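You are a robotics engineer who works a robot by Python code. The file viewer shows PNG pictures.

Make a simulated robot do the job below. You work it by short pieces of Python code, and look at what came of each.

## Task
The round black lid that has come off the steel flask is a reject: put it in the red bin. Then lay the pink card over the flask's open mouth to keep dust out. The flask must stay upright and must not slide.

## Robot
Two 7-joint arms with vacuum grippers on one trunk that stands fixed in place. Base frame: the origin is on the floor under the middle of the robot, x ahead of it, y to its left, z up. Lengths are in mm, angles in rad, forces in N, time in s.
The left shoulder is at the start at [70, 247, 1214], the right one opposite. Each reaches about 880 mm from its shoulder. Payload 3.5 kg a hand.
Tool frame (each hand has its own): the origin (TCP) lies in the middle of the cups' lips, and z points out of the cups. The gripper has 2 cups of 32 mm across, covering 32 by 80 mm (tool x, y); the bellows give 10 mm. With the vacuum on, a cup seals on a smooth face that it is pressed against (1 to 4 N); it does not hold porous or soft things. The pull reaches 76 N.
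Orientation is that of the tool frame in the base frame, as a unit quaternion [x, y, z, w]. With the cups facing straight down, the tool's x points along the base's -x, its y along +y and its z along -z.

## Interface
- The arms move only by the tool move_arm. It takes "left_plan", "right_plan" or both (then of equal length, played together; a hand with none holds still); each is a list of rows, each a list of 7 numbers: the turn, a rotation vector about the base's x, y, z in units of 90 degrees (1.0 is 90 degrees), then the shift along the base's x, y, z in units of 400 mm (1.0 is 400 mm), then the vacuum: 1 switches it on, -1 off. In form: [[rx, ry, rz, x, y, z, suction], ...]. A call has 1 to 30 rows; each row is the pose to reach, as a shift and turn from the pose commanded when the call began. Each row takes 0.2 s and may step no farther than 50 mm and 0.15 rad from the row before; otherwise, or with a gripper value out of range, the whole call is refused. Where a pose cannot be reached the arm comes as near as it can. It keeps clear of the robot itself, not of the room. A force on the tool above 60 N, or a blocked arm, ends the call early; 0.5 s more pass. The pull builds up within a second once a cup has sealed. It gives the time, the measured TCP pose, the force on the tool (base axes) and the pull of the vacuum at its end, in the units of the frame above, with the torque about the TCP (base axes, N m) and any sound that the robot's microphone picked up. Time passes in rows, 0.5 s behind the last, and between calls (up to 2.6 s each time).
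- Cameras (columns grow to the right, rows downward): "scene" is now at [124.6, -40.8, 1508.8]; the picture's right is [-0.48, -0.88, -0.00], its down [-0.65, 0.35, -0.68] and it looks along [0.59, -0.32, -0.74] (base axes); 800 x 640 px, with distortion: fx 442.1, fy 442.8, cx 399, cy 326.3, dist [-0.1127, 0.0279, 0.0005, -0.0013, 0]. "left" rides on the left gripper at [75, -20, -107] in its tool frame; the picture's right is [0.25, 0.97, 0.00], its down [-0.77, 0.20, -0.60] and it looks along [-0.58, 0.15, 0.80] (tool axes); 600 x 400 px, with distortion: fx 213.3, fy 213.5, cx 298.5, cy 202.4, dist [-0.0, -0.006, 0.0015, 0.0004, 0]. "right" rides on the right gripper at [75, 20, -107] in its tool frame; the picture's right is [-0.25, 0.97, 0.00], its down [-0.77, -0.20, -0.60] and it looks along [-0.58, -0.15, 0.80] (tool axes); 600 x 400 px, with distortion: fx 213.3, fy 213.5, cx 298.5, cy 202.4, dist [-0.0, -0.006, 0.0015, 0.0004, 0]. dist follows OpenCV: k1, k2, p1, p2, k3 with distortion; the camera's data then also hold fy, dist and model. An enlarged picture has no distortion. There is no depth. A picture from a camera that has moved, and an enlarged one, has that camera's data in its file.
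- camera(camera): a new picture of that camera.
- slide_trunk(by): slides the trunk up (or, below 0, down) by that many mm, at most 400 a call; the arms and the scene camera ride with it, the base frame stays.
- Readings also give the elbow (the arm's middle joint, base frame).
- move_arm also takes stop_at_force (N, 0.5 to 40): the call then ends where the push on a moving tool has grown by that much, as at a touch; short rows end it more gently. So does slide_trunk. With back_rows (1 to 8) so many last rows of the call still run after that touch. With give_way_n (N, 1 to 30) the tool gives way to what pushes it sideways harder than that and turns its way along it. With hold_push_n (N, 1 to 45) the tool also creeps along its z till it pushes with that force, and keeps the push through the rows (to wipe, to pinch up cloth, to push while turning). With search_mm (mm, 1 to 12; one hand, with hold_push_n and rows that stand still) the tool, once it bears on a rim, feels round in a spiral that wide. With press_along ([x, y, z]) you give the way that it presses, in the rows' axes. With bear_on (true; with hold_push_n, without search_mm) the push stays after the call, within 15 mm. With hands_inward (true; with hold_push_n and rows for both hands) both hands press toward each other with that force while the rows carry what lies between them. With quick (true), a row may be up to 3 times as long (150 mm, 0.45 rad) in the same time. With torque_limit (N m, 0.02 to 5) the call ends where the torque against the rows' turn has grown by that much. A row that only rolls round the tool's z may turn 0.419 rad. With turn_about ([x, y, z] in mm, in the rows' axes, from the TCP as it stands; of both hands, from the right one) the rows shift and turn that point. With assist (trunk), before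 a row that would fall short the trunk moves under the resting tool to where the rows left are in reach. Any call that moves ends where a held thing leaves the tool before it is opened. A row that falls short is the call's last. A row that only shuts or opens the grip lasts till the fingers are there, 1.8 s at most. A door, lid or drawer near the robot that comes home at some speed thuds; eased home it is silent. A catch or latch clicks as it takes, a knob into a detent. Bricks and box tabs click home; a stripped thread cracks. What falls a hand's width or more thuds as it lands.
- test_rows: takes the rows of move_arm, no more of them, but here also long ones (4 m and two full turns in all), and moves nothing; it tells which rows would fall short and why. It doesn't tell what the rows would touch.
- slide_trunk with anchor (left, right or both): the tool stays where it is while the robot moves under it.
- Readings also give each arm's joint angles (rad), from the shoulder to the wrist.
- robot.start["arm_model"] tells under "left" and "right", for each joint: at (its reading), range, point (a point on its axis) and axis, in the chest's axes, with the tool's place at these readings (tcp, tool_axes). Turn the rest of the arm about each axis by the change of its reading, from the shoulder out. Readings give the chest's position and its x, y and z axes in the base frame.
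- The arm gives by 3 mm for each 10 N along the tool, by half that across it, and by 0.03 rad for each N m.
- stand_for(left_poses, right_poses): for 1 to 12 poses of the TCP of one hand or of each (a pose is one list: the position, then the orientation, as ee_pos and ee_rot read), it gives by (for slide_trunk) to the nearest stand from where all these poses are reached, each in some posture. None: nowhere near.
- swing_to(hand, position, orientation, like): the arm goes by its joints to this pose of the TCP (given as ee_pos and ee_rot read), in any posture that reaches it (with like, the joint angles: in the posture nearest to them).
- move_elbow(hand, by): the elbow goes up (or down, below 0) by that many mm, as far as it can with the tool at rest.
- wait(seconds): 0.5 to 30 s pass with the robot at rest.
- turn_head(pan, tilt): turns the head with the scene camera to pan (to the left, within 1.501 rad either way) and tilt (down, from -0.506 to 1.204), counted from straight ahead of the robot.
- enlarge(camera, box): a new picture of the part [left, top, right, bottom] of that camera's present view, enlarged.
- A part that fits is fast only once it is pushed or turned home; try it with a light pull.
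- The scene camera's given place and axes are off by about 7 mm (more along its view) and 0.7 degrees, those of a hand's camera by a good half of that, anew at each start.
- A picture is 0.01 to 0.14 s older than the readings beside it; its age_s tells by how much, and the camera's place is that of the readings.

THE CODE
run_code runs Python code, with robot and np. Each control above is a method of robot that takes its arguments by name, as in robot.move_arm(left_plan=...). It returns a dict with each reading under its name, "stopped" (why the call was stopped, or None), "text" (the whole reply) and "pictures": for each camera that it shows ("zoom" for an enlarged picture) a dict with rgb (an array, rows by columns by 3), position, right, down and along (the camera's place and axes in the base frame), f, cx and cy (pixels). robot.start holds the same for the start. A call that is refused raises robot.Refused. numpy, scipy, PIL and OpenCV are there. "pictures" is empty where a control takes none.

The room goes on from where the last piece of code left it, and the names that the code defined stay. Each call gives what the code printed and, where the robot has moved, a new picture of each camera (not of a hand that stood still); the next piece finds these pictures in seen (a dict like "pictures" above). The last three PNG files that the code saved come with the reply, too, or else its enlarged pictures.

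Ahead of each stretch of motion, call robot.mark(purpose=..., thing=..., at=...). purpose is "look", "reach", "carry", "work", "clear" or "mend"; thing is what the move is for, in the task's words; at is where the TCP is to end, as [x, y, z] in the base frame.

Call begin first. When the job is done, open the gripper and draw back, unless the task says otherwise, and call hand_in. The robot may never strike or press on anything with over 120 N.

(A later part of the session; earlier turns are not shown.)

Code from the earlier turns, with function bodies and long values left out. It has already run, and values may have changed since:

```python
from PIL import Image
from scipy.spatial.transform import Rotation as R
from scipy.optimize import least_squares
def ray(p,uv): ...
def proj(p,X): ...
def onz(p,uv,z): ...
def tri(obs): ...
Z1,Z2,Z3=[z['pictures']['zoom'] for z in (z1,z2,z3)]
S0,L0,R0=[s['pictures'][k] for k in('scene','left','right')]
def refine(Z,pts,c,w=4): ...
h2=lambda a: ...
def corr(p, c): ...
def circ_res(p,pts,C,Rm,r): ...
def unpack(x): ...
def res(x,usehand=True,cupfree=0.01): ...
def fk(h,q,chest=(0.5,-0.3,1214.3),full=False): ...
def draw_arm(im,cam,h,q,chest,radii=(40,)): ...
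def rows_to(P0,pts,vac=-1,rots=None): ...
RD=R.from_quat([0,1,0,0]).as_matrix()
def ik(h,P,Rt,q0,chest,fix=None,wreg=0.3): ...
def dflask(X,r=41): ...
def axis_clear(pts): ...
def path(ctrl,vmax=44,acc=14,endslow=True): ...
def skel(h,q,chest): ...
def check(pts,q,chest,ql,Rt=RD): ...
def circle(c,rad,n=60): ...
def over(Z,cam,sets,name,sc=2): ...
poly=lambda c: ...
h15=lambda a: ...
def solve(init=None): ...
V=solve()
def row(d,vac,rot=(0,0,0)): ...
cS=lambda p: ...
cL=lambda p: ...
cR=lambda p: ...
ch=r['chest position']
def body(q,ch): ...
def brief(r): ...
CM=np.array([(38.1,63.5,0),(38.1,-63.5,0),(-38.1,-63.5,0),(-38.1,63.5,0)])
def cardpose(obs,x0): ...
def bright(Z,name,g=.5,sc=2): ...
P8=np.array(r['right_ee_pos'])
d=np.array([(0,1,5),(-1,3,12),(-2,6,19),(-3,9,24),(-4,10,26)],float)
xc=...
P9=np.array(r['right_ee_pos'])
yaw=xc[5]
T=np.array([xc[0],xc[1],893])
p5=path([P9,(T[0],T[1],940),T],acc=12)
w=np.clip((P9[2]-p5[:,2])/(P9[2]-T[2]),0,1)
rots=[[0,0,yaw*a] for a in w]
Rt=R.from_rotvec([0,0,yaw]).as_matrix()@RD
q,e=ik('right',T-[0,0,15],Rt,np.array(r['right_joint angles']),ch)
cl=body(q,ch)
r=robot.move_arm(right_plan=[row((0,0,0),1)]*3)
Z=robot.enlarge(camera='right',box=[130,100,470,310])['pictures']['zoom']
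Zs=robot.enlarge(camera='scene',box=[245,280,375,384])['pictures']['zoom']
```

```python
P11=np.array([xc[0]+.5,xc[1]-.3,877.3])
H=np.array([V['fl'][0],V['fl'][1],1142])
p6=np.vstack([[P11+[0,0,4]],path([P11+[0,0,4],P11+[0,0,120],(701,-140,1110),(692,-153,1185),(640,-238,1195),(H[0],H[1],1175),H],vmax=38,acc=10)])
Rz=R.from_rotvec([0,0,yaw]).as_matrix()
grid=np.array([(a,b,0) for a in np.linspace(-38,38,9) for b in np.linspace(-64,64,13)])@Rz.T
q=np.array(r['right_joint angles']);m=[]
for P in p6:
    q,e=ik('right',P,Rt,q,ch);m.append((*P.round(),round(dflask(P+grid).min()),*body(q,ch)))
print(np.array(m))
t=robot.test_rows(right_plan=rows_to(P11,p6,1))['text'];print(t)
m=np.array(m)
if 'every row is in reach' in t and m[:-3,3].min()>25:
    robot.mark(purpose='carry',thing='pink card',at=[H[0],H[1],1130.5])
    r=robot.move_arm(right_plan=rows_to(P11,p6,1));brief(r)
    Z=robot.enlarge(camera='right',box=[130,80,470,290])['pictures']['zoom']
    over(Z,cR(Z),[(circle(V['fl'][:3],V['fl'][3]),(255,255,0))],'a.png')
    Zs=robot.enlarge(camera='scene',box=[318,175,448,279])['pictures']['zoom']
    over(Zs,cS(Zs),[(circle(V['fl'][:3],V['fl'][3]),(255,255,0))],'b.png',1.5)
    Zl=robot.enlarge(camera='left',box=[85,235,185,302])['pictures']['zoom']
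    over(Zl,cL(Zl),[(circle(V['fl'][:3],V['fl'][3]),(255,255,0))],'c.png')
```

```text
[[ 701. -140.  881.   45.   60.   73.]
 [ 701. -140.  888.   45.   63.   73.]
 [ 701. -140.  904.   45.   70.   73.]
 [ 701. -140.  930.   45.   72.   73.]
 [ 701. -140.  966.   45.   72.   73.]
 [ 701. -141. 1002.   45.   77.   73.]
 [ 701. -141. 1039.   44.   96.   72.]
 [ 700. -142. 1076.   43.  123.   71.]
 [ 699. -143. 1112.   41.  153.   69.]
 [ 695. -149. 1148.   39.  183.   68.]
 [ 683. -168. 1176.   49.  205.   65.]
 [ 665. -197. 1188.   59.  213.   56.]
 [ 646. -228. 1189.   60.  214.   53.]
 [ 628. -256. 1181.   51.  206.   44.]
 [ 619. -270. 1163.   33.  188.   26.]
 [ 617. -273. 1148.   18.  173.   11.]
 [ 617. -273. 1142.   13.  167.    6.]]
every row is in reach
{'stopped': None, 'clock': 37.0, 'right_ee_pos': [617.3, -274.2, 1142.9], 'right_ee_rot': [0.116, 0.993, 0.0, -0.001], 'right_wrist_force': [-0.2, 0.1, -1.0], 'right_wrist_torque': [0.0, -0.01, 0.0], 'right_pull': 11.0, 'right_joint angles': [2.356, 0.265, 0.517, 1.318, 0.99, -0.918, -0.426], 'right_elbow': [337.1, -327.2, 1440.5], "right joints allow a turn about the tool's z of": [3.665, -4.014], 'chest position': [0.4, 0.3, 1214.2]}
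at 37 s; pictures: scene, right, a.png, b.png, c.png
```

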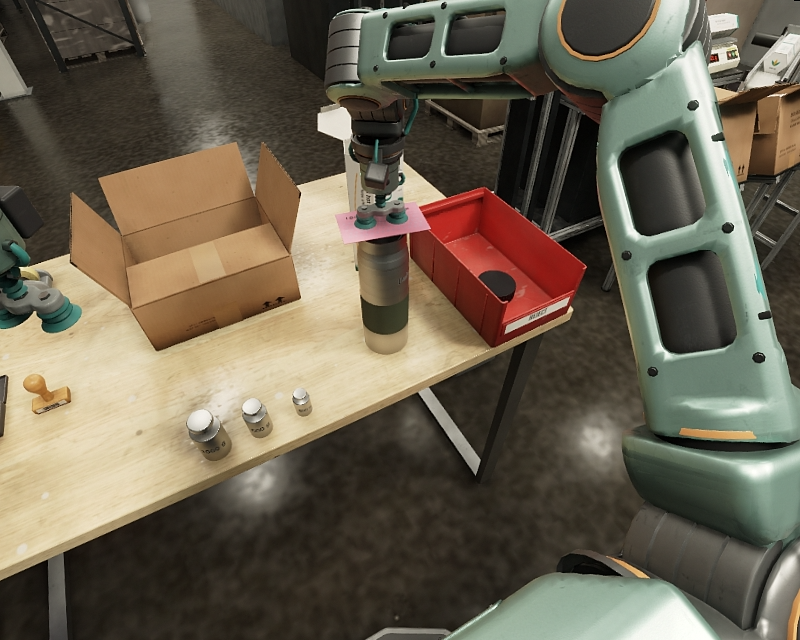

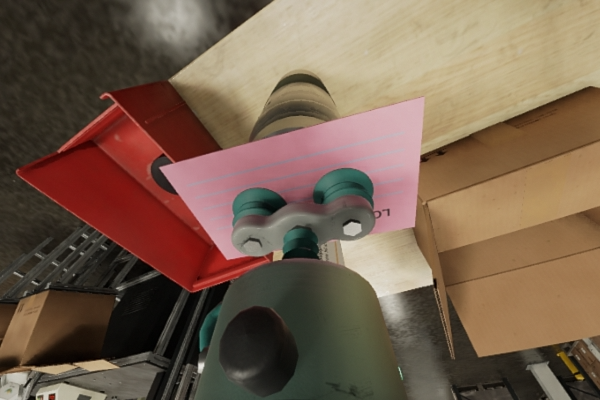

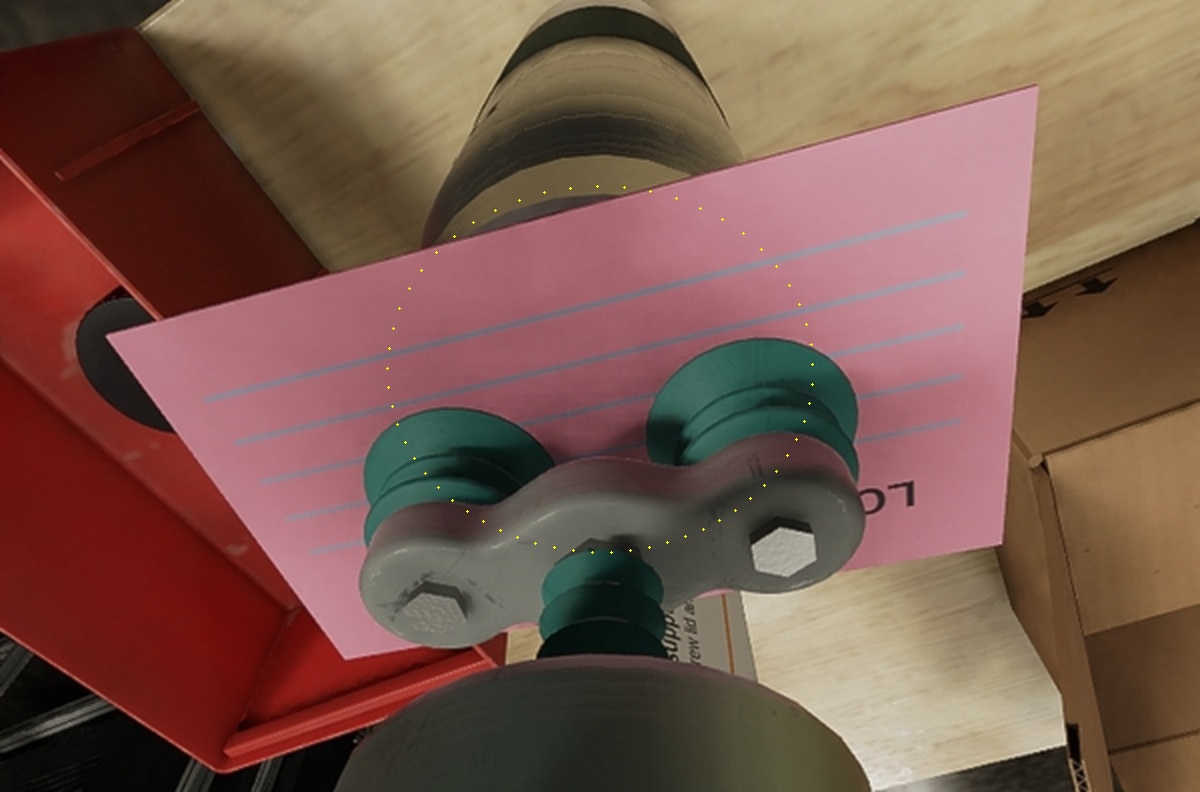

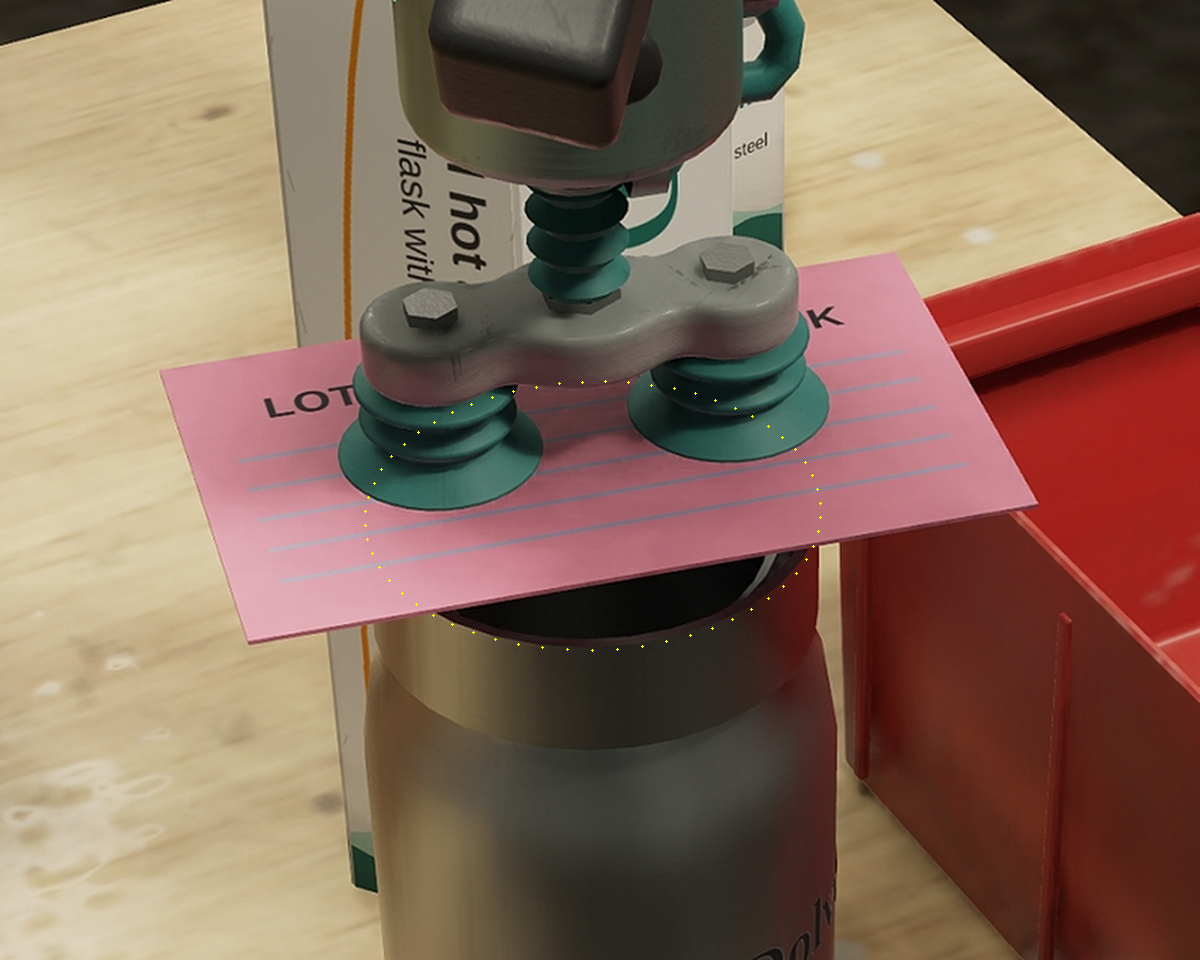

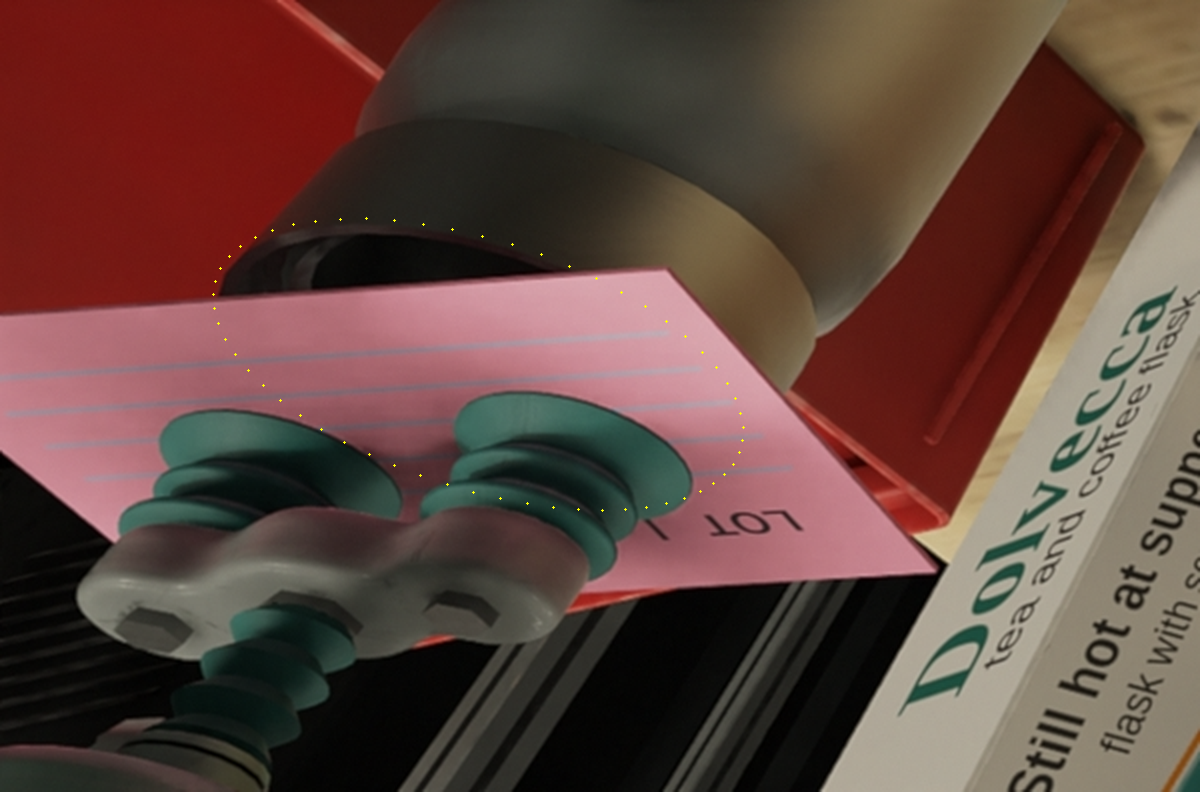

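```python
r12=r;ZRh,ZSh,ZLh=Z,Zs,Zl
cams={'R':cR(Z),'S':cS(Zs),'L':cL(Zl)}
cobs=[('R',0,h2((1002,544))),('R',1,h2((345,659))),('R',2,h2((107,335))),('R',3,h2((1038,87))),
('S',0,h15((160,371))),('S',1,h15((893,252))),('S',2,h15((1038,503))),('S',3,h15((248,640))),
('L',0,h2((936,573))),('L',3,h2((666,269)))]
rimo={'R':h2([(505,218),(530,205),(560,197),(590,194),(615,194)]),
'S':h15([(440,613),(480,630),(540,643),(590,646),(650,641),(720,622),(770,595),(810,552)]),
'L':h2([(222,290),(232,262),(275,234),(340,224),(400,226),(480,241),(560,267)])}
neck={'R':h2([(450,228),(500,180),(550,161),(600,156),(650,161),(688,174)]),
'S':h15([(420,710),(480,737),(590,750),(680,738),(760,704)]),
'L':h2([(362,135),(420,121),(500,120),(600,142),(700,187),(780,250),(812,305)])}
def relfit(cams,cobs,rimo,neck,z0=1143):
    def f(x):
        cm={k:corr(cams[k],x[11+6*i:17+6*i]) for i,k in enumerate(cams)}
        X=x[:3]+CM@R.from_rotvec(x[3:6]).as_matrix().T
        o=[(proj(cm[k],X[i])[0]-uv)/1. for k,i,uv in cobs]
        for k in rimo:o.append(circ_res(cm[k],rimo[k],x[6:9],np.eye(3),x[9])*cm[k]['f'])
        for k in neck:o.append(circ_res(cm[k],neck[k],x[6:9]-[0,0,x[10]],np.eye(3),x[9])*cm[k]['f'])
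        o.append((x[6:9]-V['fl'][:3])/1.);o.append([(x[9]-37.3)/.3])
        if not rimo:o.append([(x[10]-NH)/.1])
        o.append(x[11:]/np.tile([1,1,1,.003,.003,.003],len(cams)))
        return np.concatenate(o)
    so=least_squares(f,np.r_[617,-273,z0,0,0,yaw,V['fl'],22,np.zeros(6*len(cams))],x_scale='jac');x=so.x
    print('cost',so.cost,len(so.fun),'card',x[:3],np.degrees(x[3:6]),'flask',x[6:11],'flask-card',x[6:9]-x[:3],'in card axes',(x[6:9]-x[:3])@R.from_rotvec([0,0,x[5]]).as_matrix())
    cov=np.linalg.inv(so.jac.T@so.jac);Dm=np.zeros((3,len(x)));Dm[:,:3]=-np.eye(3);Dm[:,6:9]=np.eye(3);print('sd',np.sqrt(np.diag(Dm@cov@Dm.T)))
    return x,{k:corr(cams[k],x[11+6*i:17+6*i]) for i,k in enumerate(cams)}
xr,cm=relfit(cams,cobs,rimo,neck);NH=xr[10]
Xc=xr[:3]+CM@R.from_rotvec(xr[3:6]).as_matrix().T
sets=[(circle(xr[6:9],xr[9]),(255,255,0)),(circle(xr[6:9]-[0,0,NH],xr[9]),(0,255,0)),(poly(Xc),(0,0,255))]
g=lambda Z:{'rgb':(255*(Z['rgb']/255.)**.6).astype(np.uint8)}
over(g(Z),cm['R'],sets,'a.png');over(g(Zs),cm['S'],sets,'b.png',1.5);over(g(Zl),cm['L'],sets,'c.png')
```

```text
cost 22.73243204830247 80 card [ 616.043 -273.084 1145.157] [ -0.124   0.094 -13.018] flask [ 617.636 -273.699 1130.071   37.555   20.962] flask-card [  1.593  -0.616 -15.086] in card axes [  1.691  -0.241 -15.086]
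sd [0.272 0.212 0.261]
at 37 s; pictures: a.png, b.png, c.png
```

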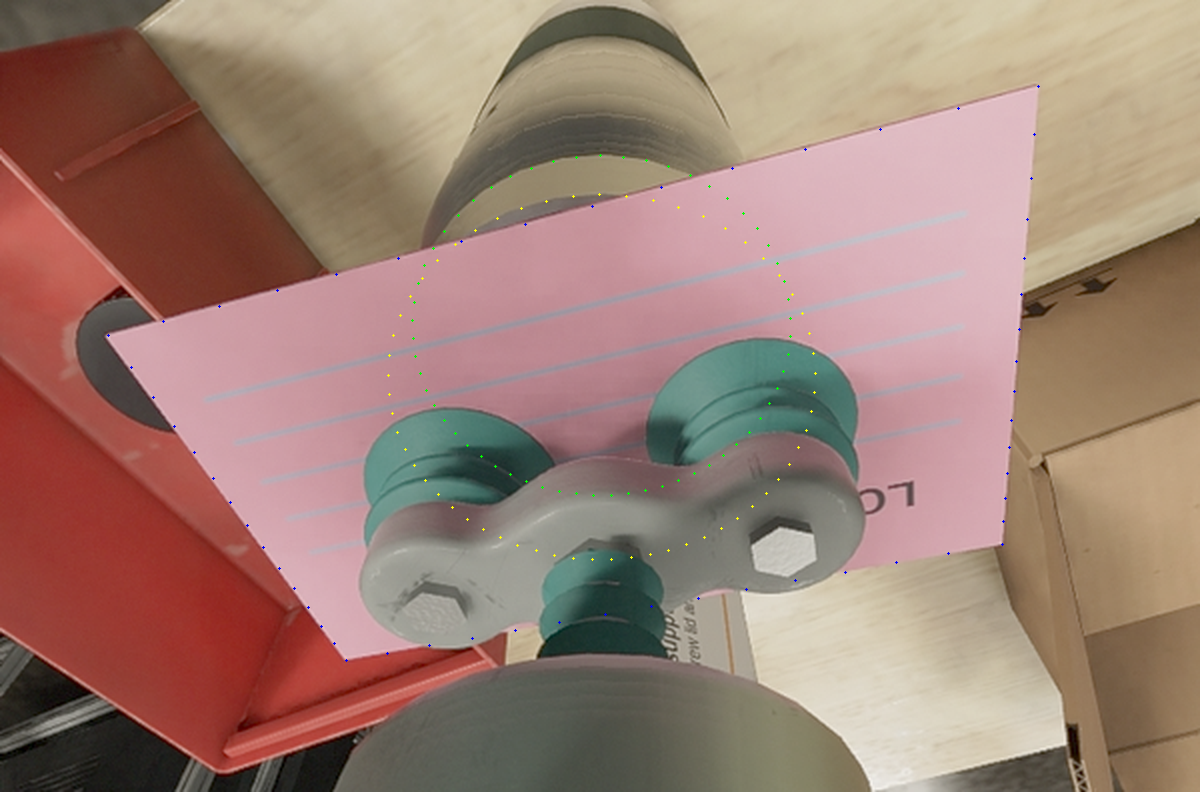

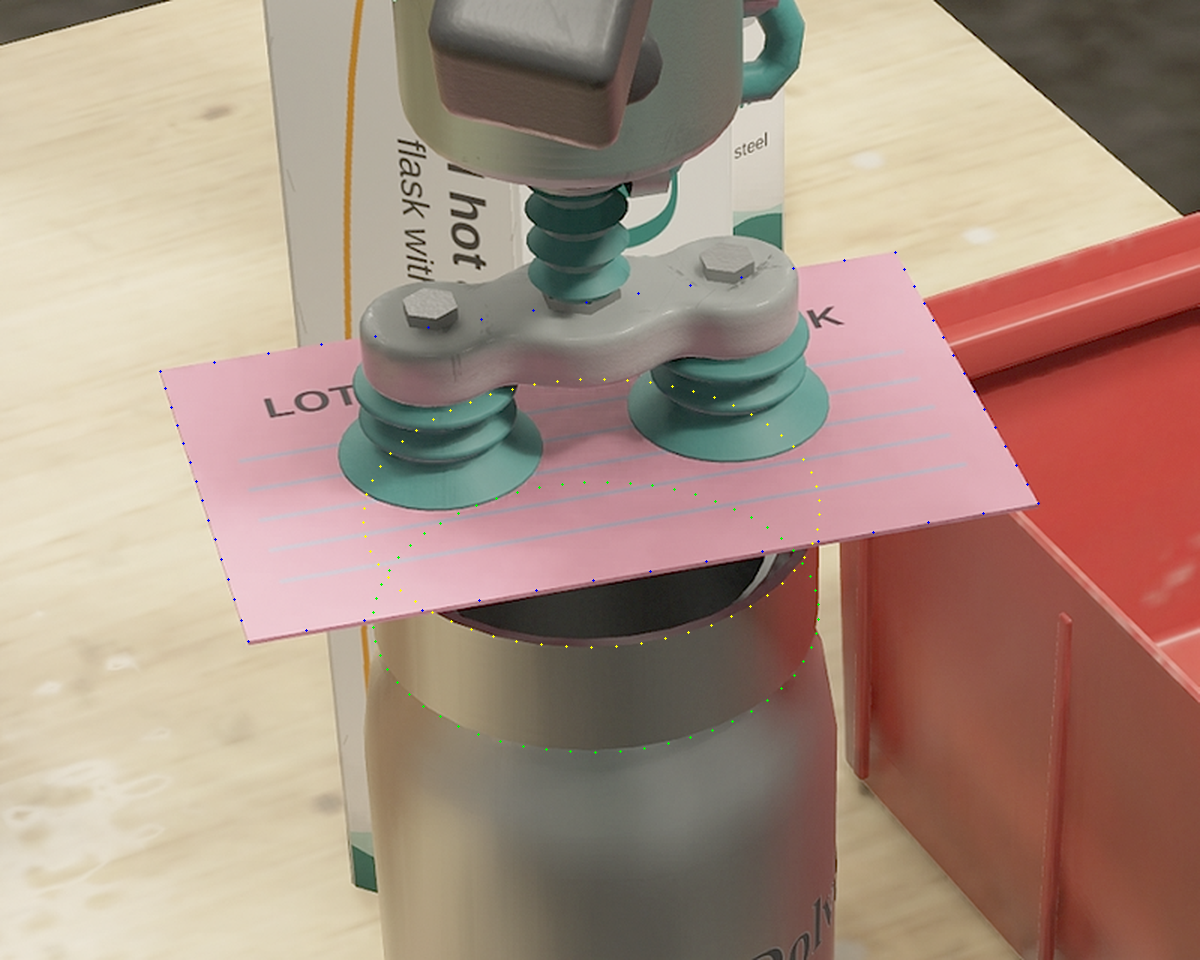

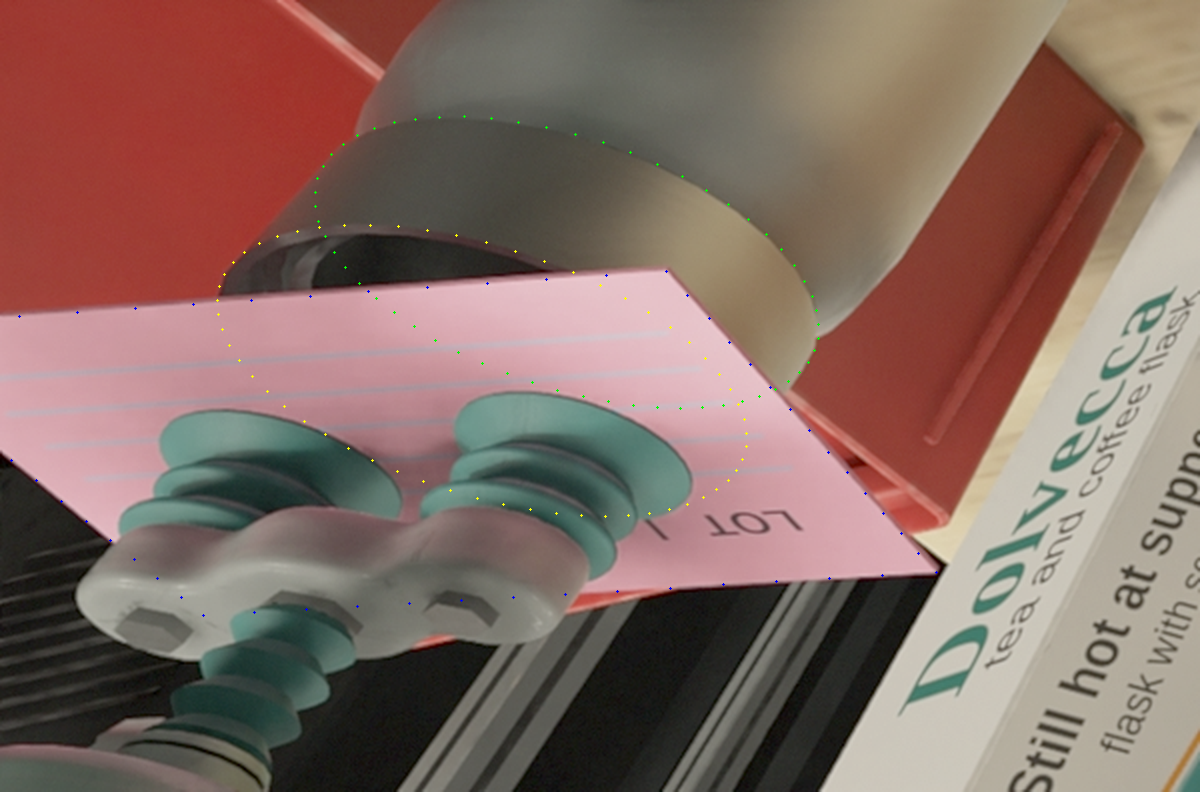

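```python
robot.mark(purpose='carry',thing='pink card',at=[H[0]+1.6,H[1]-.6,1128])
r=robot.move_arm(right_plan=[row(a,1) for a in [(.8,-.3,-4),(1.6,-.6,-8),(1.6,-.6,-11),(1.6,-.6,-13),(1.6,-.6,-14.2)]],stop_at_force=3);brief(r)
def look3(sets=None):
    global Z,Zs,Zl
    sets=[] if sets is None else sets
    Z=robot.enlarge(camera='right',box=[130,80,470,290])['pictures']['zoom']
    Zs=robot.enlarge(camera='scene',box=[318,175,448,279])['pictures']['zoom']
    Zl=robot.enlarge(camera='left',box=[85,235,185,302])['pictures']['zoom']
    over(g(Z),cR(Z),sets,'a.png');over(g(Zs),cS(Zs),sets,'b.png',1.5);over(g(Zl),cL(Zl),sets,'c.png')
look3()
```

```text
{'stopped': "stopped in row 5 (right hand): the force on the tool changed by as much as was asked; the commanded pose now lies on the row's line, as far along as the tool got", 'clock': 38.7, 'right_ee_pos': [619.6, -273.5, 1129.2], 'right_ee_rot': [0.116, 0.993, 0.001, -0.001], 'right_wrist_force': [0.0, 0.2, 0.5], 'right_wrist_torque': [-0.02, 0.0, -0.01], 'right_pull': 11.5, 'right_joint angles': [2.337, 0.274, 0.524, 1.328, 0.976, -0.892, -0.412], 'right_elbow': [338.8, -327.1, 1436.7], "right joints allow a turn about the tool's z of": [3.665, -4.014], 'chest position': [0.5, 0.4, 1214.2]}
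at 39 s; pictures: scene, right, a.png, b.png, c.png
```

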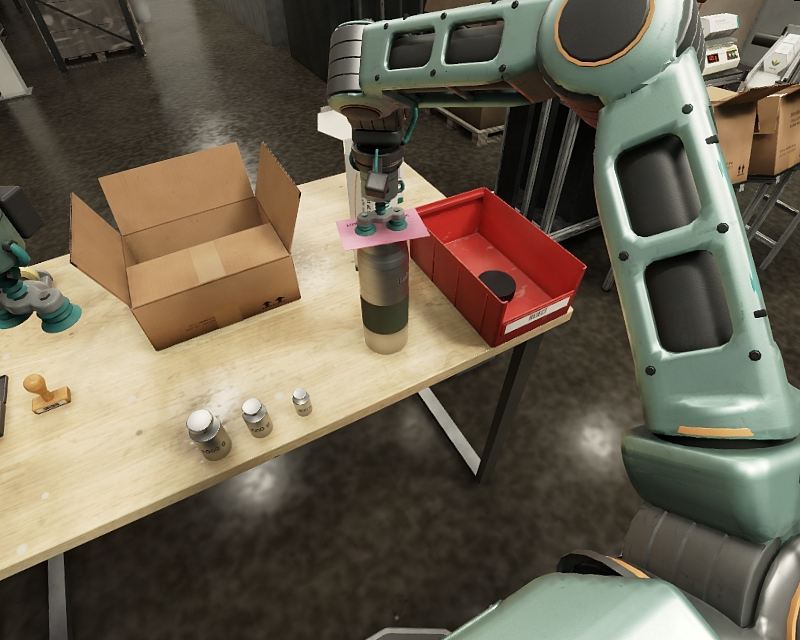

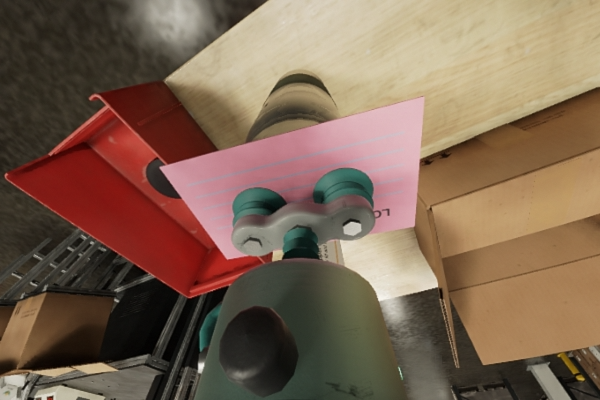

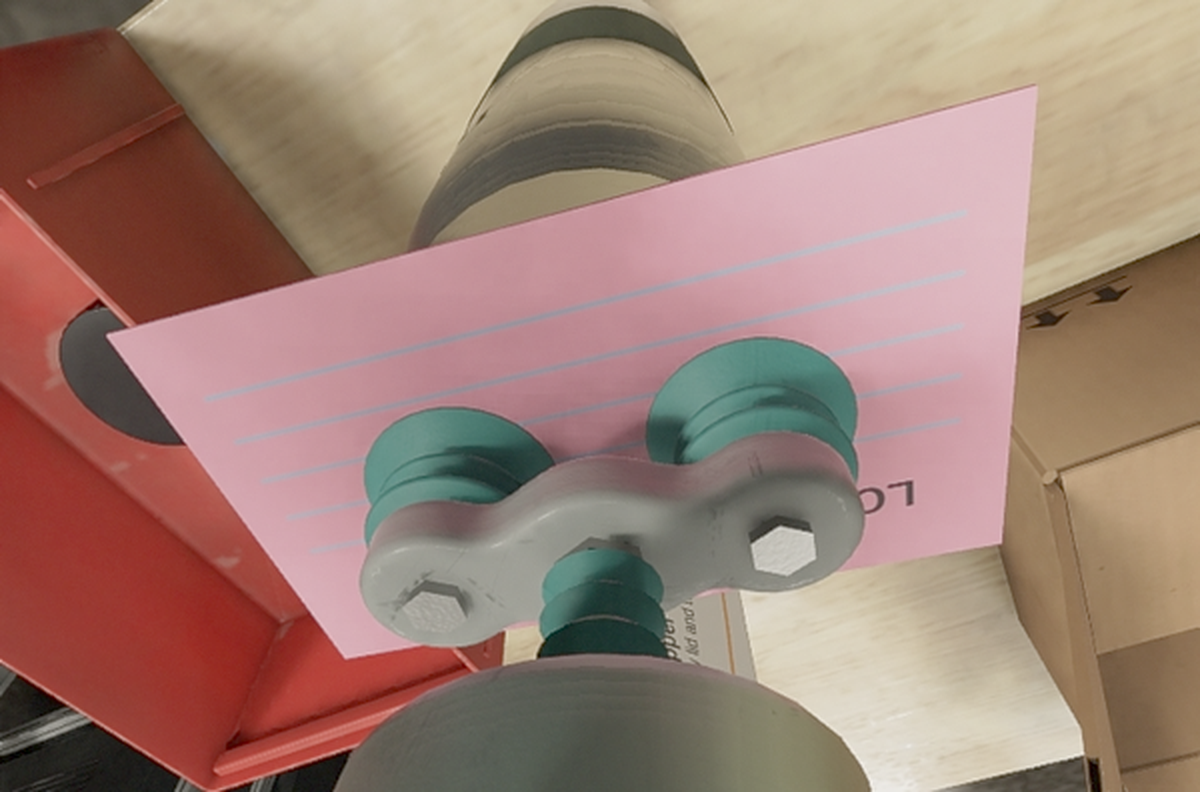

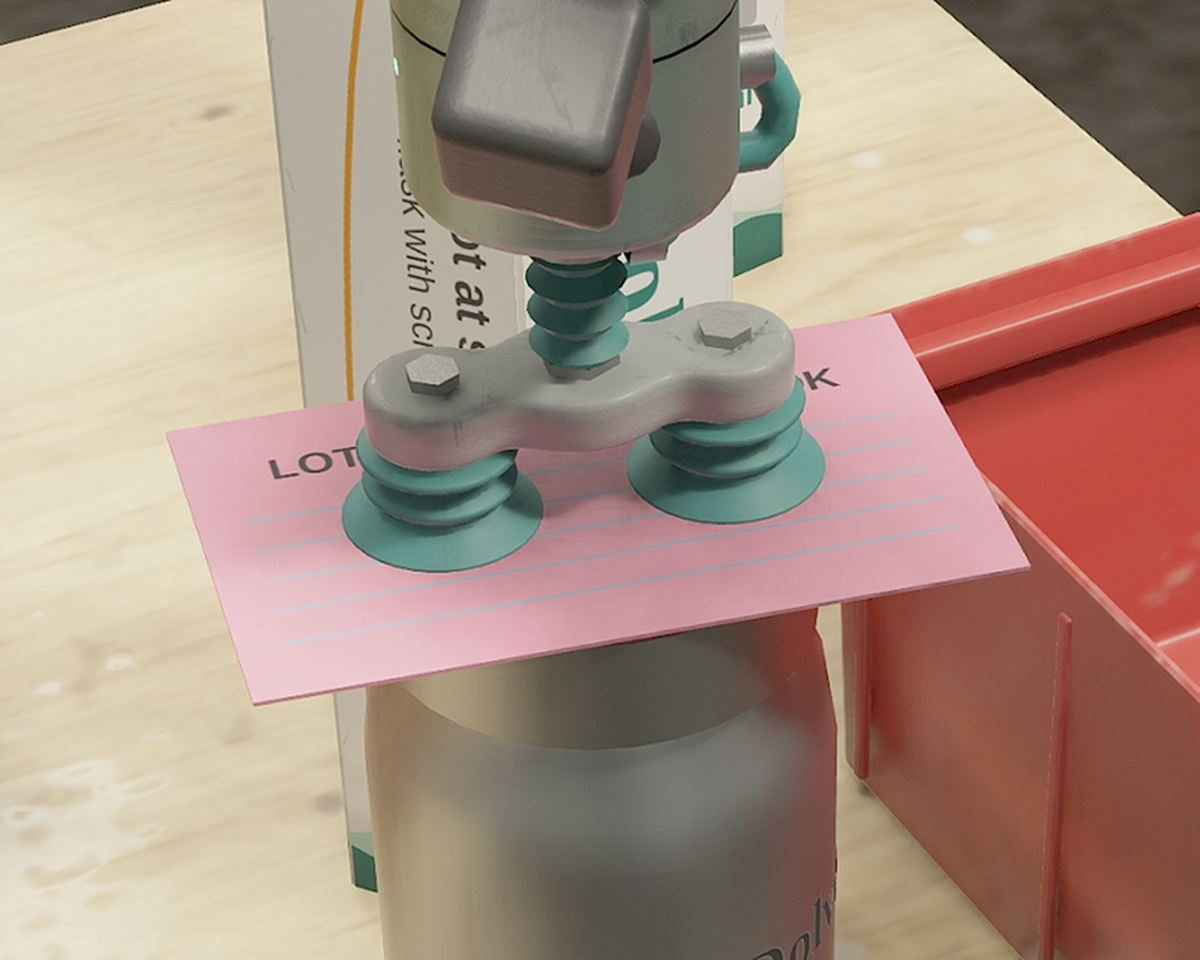

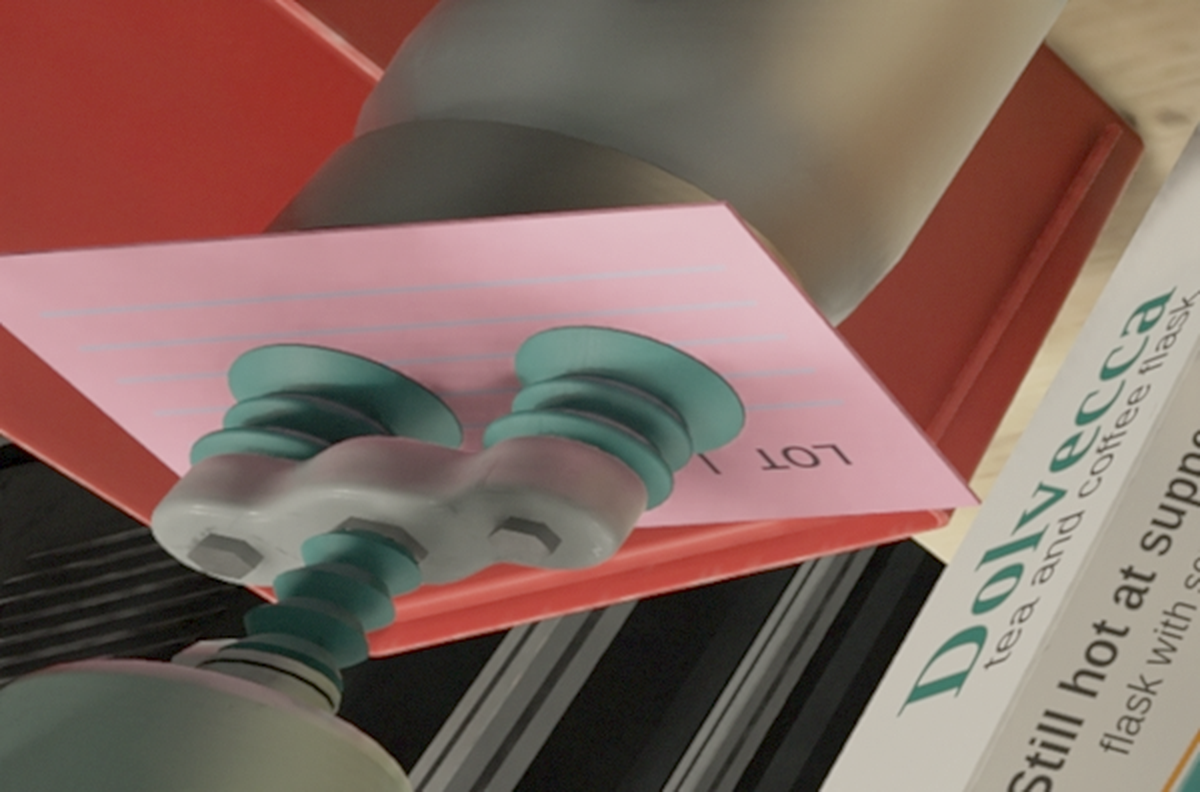

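```python
x=cardpose([(cm['S'],0,h15((166,432))),(cm['S'],1,h15((889,313))),(cm['S'],2,h15((1030,566))),(cm['S'],3,h15((254,703))),(cm['L'],0,h2((979,504))),(cm['L'],3,h2((723,204)))],np.r_[617,-273,1131,0,0,yaw])
off=(xr[6:9]-x[:3])@Rz;print('flask-card',off)
P13=np.array(r['right_ee_pos'])
E=np.array([520,-370,1290.])
p7=np.vstack([[P13,P13,P13,P13+[0,0,3],P13+[0,0,8]],path([P13+[0,0,8],P13+[0,0,70],(585,-305,1265),E],acc=12)])
t=robot.test_rows(right_plan=rows_to(P13,p7,-1))['text'];print(t)
if abs(off[0])<1.2 and 'every row is in reach' in t:
    robot.mark(purpose='clear',thing='pink card',at=E.tolist())
    r=robot.move_arm(right_plan=rows_to(P13,p7,-1));print(r['text'])
    look3()
```

```text
centre [ 617.1 -273.2 1132.5] rot deg [ -0.1   0.  -12.9] res [-0.1  0.1  0.1  0.1  0.1 -0.1 -0.   0.1  0.1  0.2 -0.1 -0. ]
[[ 668.5 -219.8 1132.4]
 [ 640.1 -343.6 1132.6]
 [ 565.8 -326.5 1132.6]
 [ 594.2 -202.7 1132.4]]
flask-card [ 0.616 -0.42  -2.417]
every row is in reach
clock: 42.1
left_ee_pos: [478.3, 120.1, 1268.5]
left_ee_rot: [0.295, 0.955, -0.003, 0.001]
left_wrist_force: [0.2, -0.6, 0.0]
left_wrist_torque: [0.02, -0.02, 0.04]
left_pull: 0.1
left_joint angles: [2.862, 0.066, 0.534, 1.724, 0.499, -1.157, -0.56]
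left_elbow: [195.4, 253.6, 1550.5]
right_ee_pos: [519.2, -371.3, 1290.0]
right_ee_rot: [0.116, 0.993, 0.001, -0.001]
right_wrist_force: [-0.2, -0.3, -0.4]
right_wrist_torque: [0.03, -0.03, -0.01]
right_pull: 0.2
right_joint angles: [2.772, 0.281, 0.194, 1.426, 1.082, -1.199, -0.733]
right_elbow: [222.6, -338.2, 1524.6]
right joints allow a turn about the tool's z of: [3.84, -3.84]
trunk travel left (down, up): [-709.0, 131.0]
chest position: [0.5, 0.3, 1214.2]
chest axes: [[1.0, 0.0, 0.0], [0.0, 1.0, 0.0001], [0.0, -0.0001, 1.0]]
head pan, tilt: [-0.499, 0.829]
at 42 s; pictures: scene, right, a.png, b.png, c.png
```

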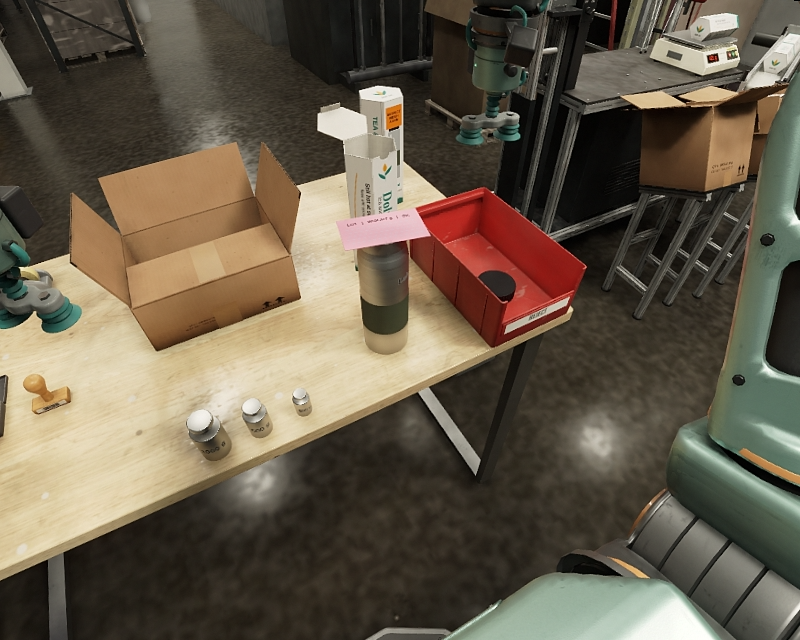

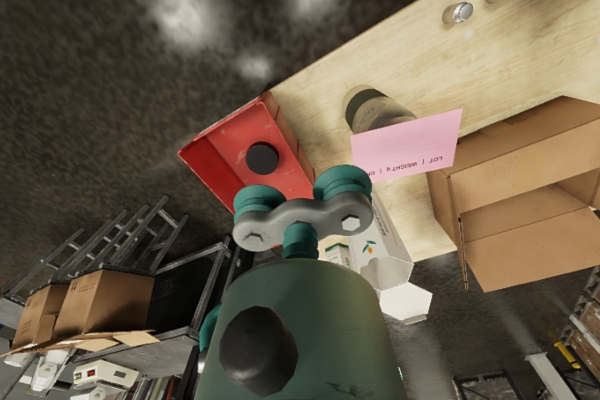

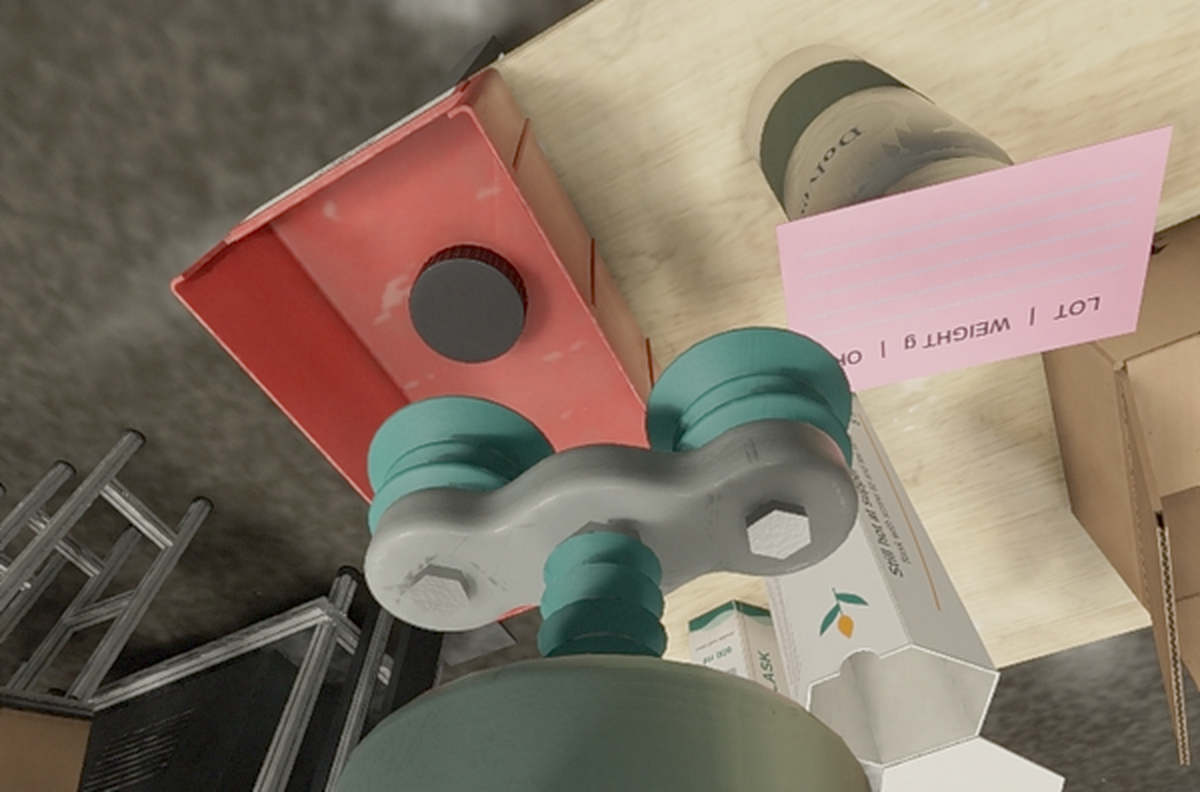

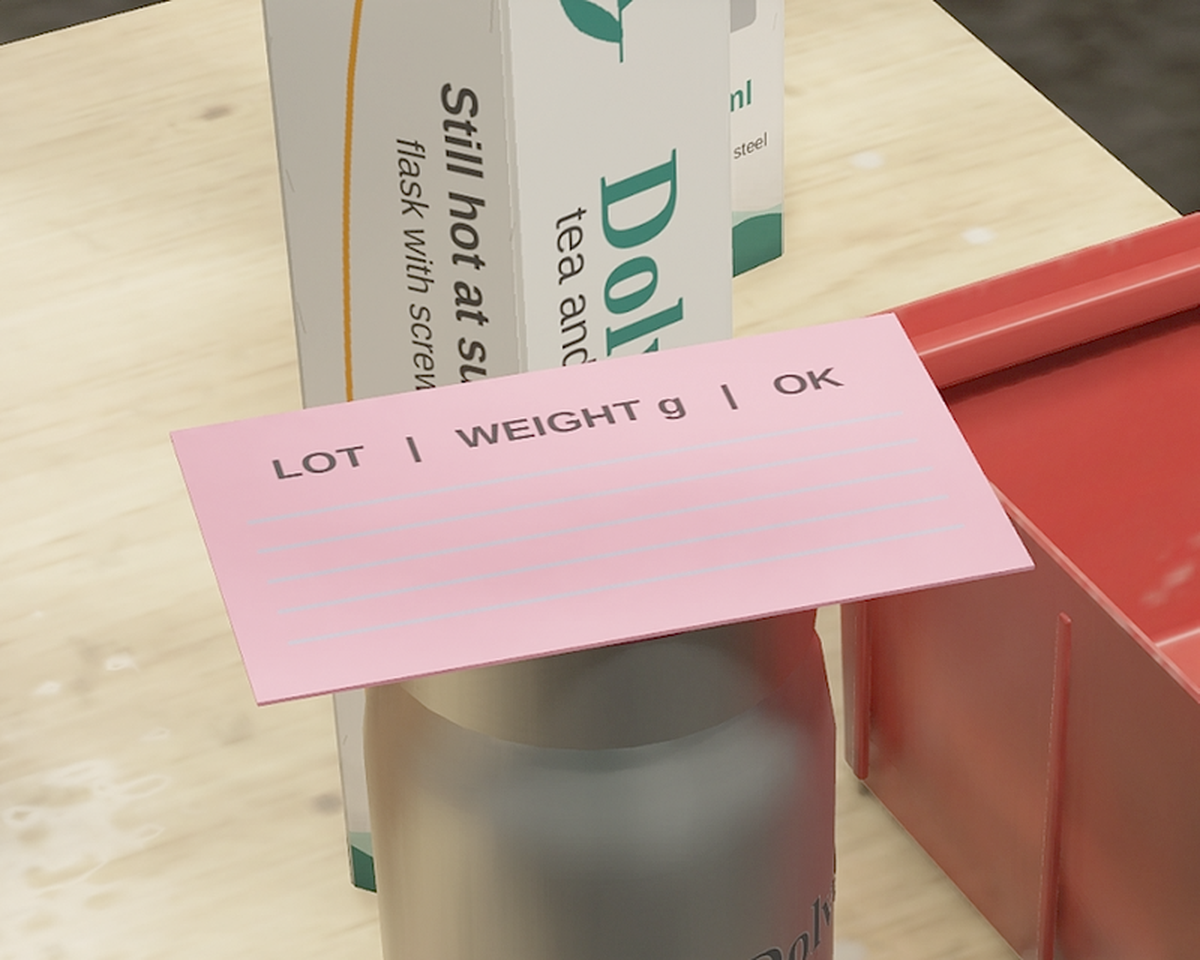

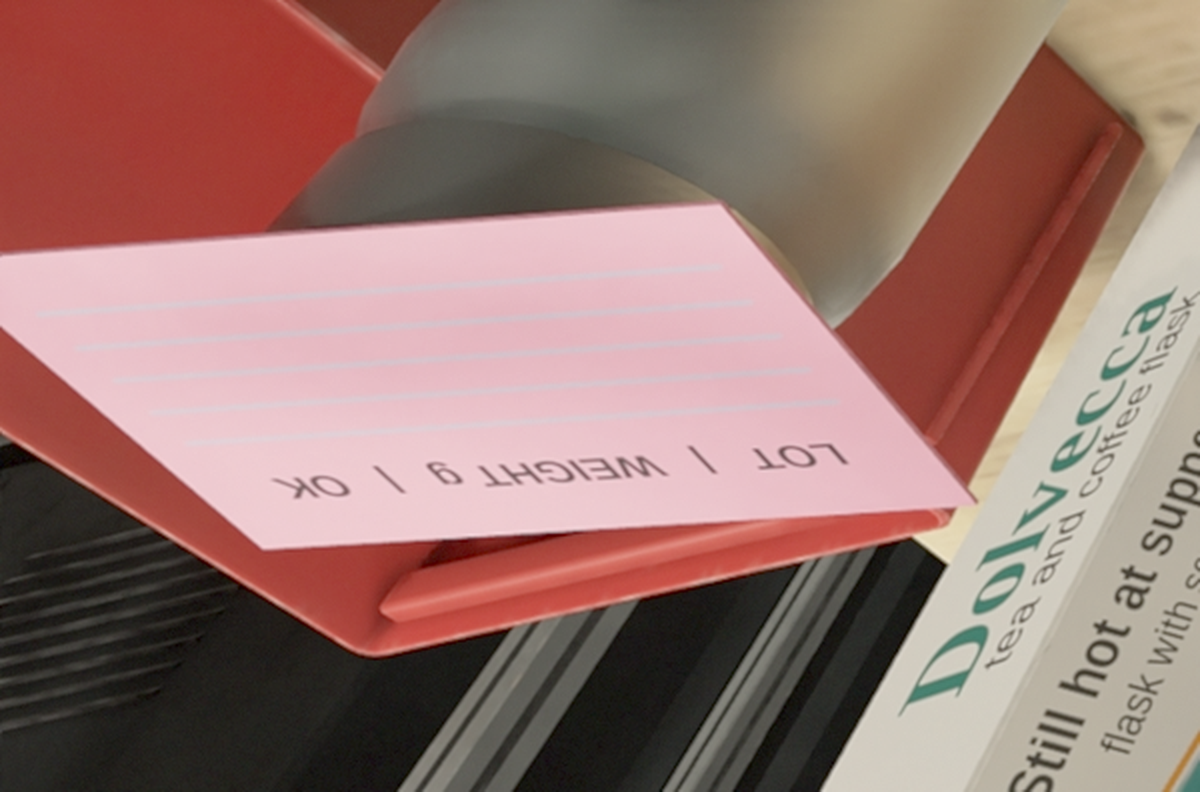

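```python
x=cardpose([(cm['S'],0,h15((170,432))),(cm['S'],1,h15((893,313))),(cm['S'],2,h15((1034,566))),(cm['S'],3,h15((258,703))),(cm['L'],0,h2((976,504))),(cm['L'],3,h2((719,204))),(cm['L'],1,h2((263,549)))],np.r_[617,-273,1131,0,0,yaw])
print('flask-card',(xr[6:9]-x[:3])@Rz)
now=robot.camera(camera='scene')['pictures']['scene']['rgb']
Image.fromarray(np.clip(3*abs(now.astype(int)-S0['rgb']),0,255).astype(np.uint8)).save('a.png')
Zf=robot.enlarge(camera='scene',box=[310,195,470,365])['pictures']['zoom']
Image.fromarray(((Zf['rgb'].astype(int)+Z2['rgb'])//2).astype(np.uint8)).save('b.png')
```

```text
centre [ 617.  -273.8 1132.4] rot deg [ -0.1   0.  -12.9] res [-0.1  0.1  0.1  0.1  0.1 -0.1 -0.   0.   0.1  0.2 -0.  -0.1 -0.   0. ]
[[ 668.3 -220.4 1132.3]
 [ 639.9 -344.2 1132.4]
 [ 565.7 -327.2 1132.5]
 [ 594.1 -203.4 1132.3]]
flask-card [ 0.595  0.246 -2.298]
at 42 s; pictures: a.png, b.png
```

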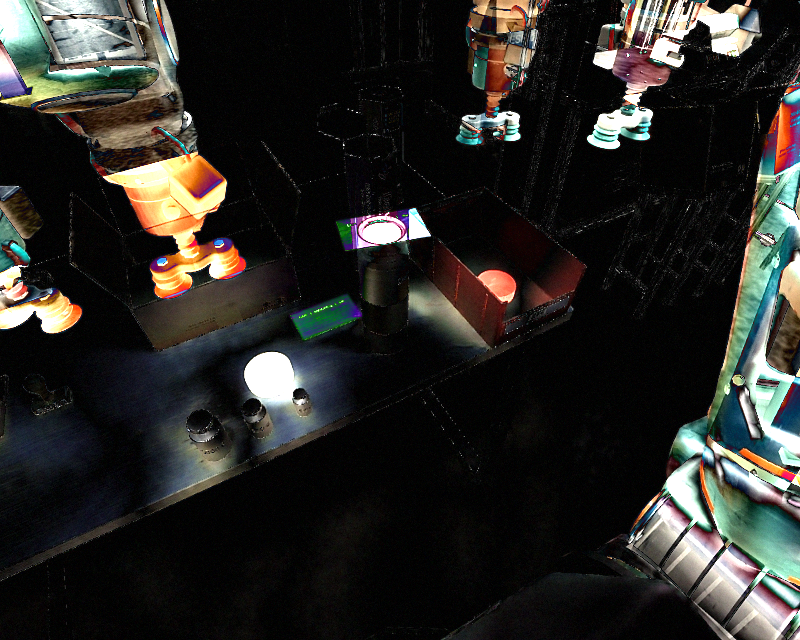

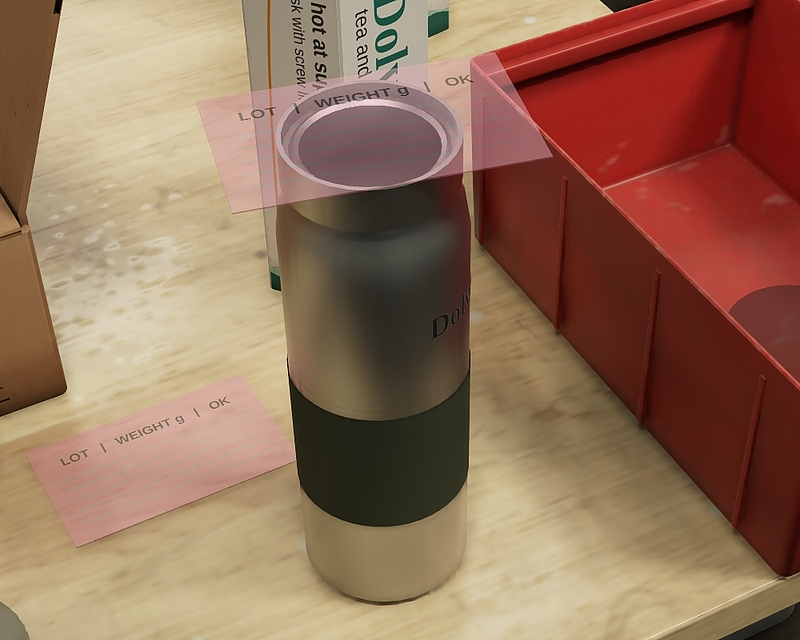

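Request:
hand_in()

```text
Handed in.
```

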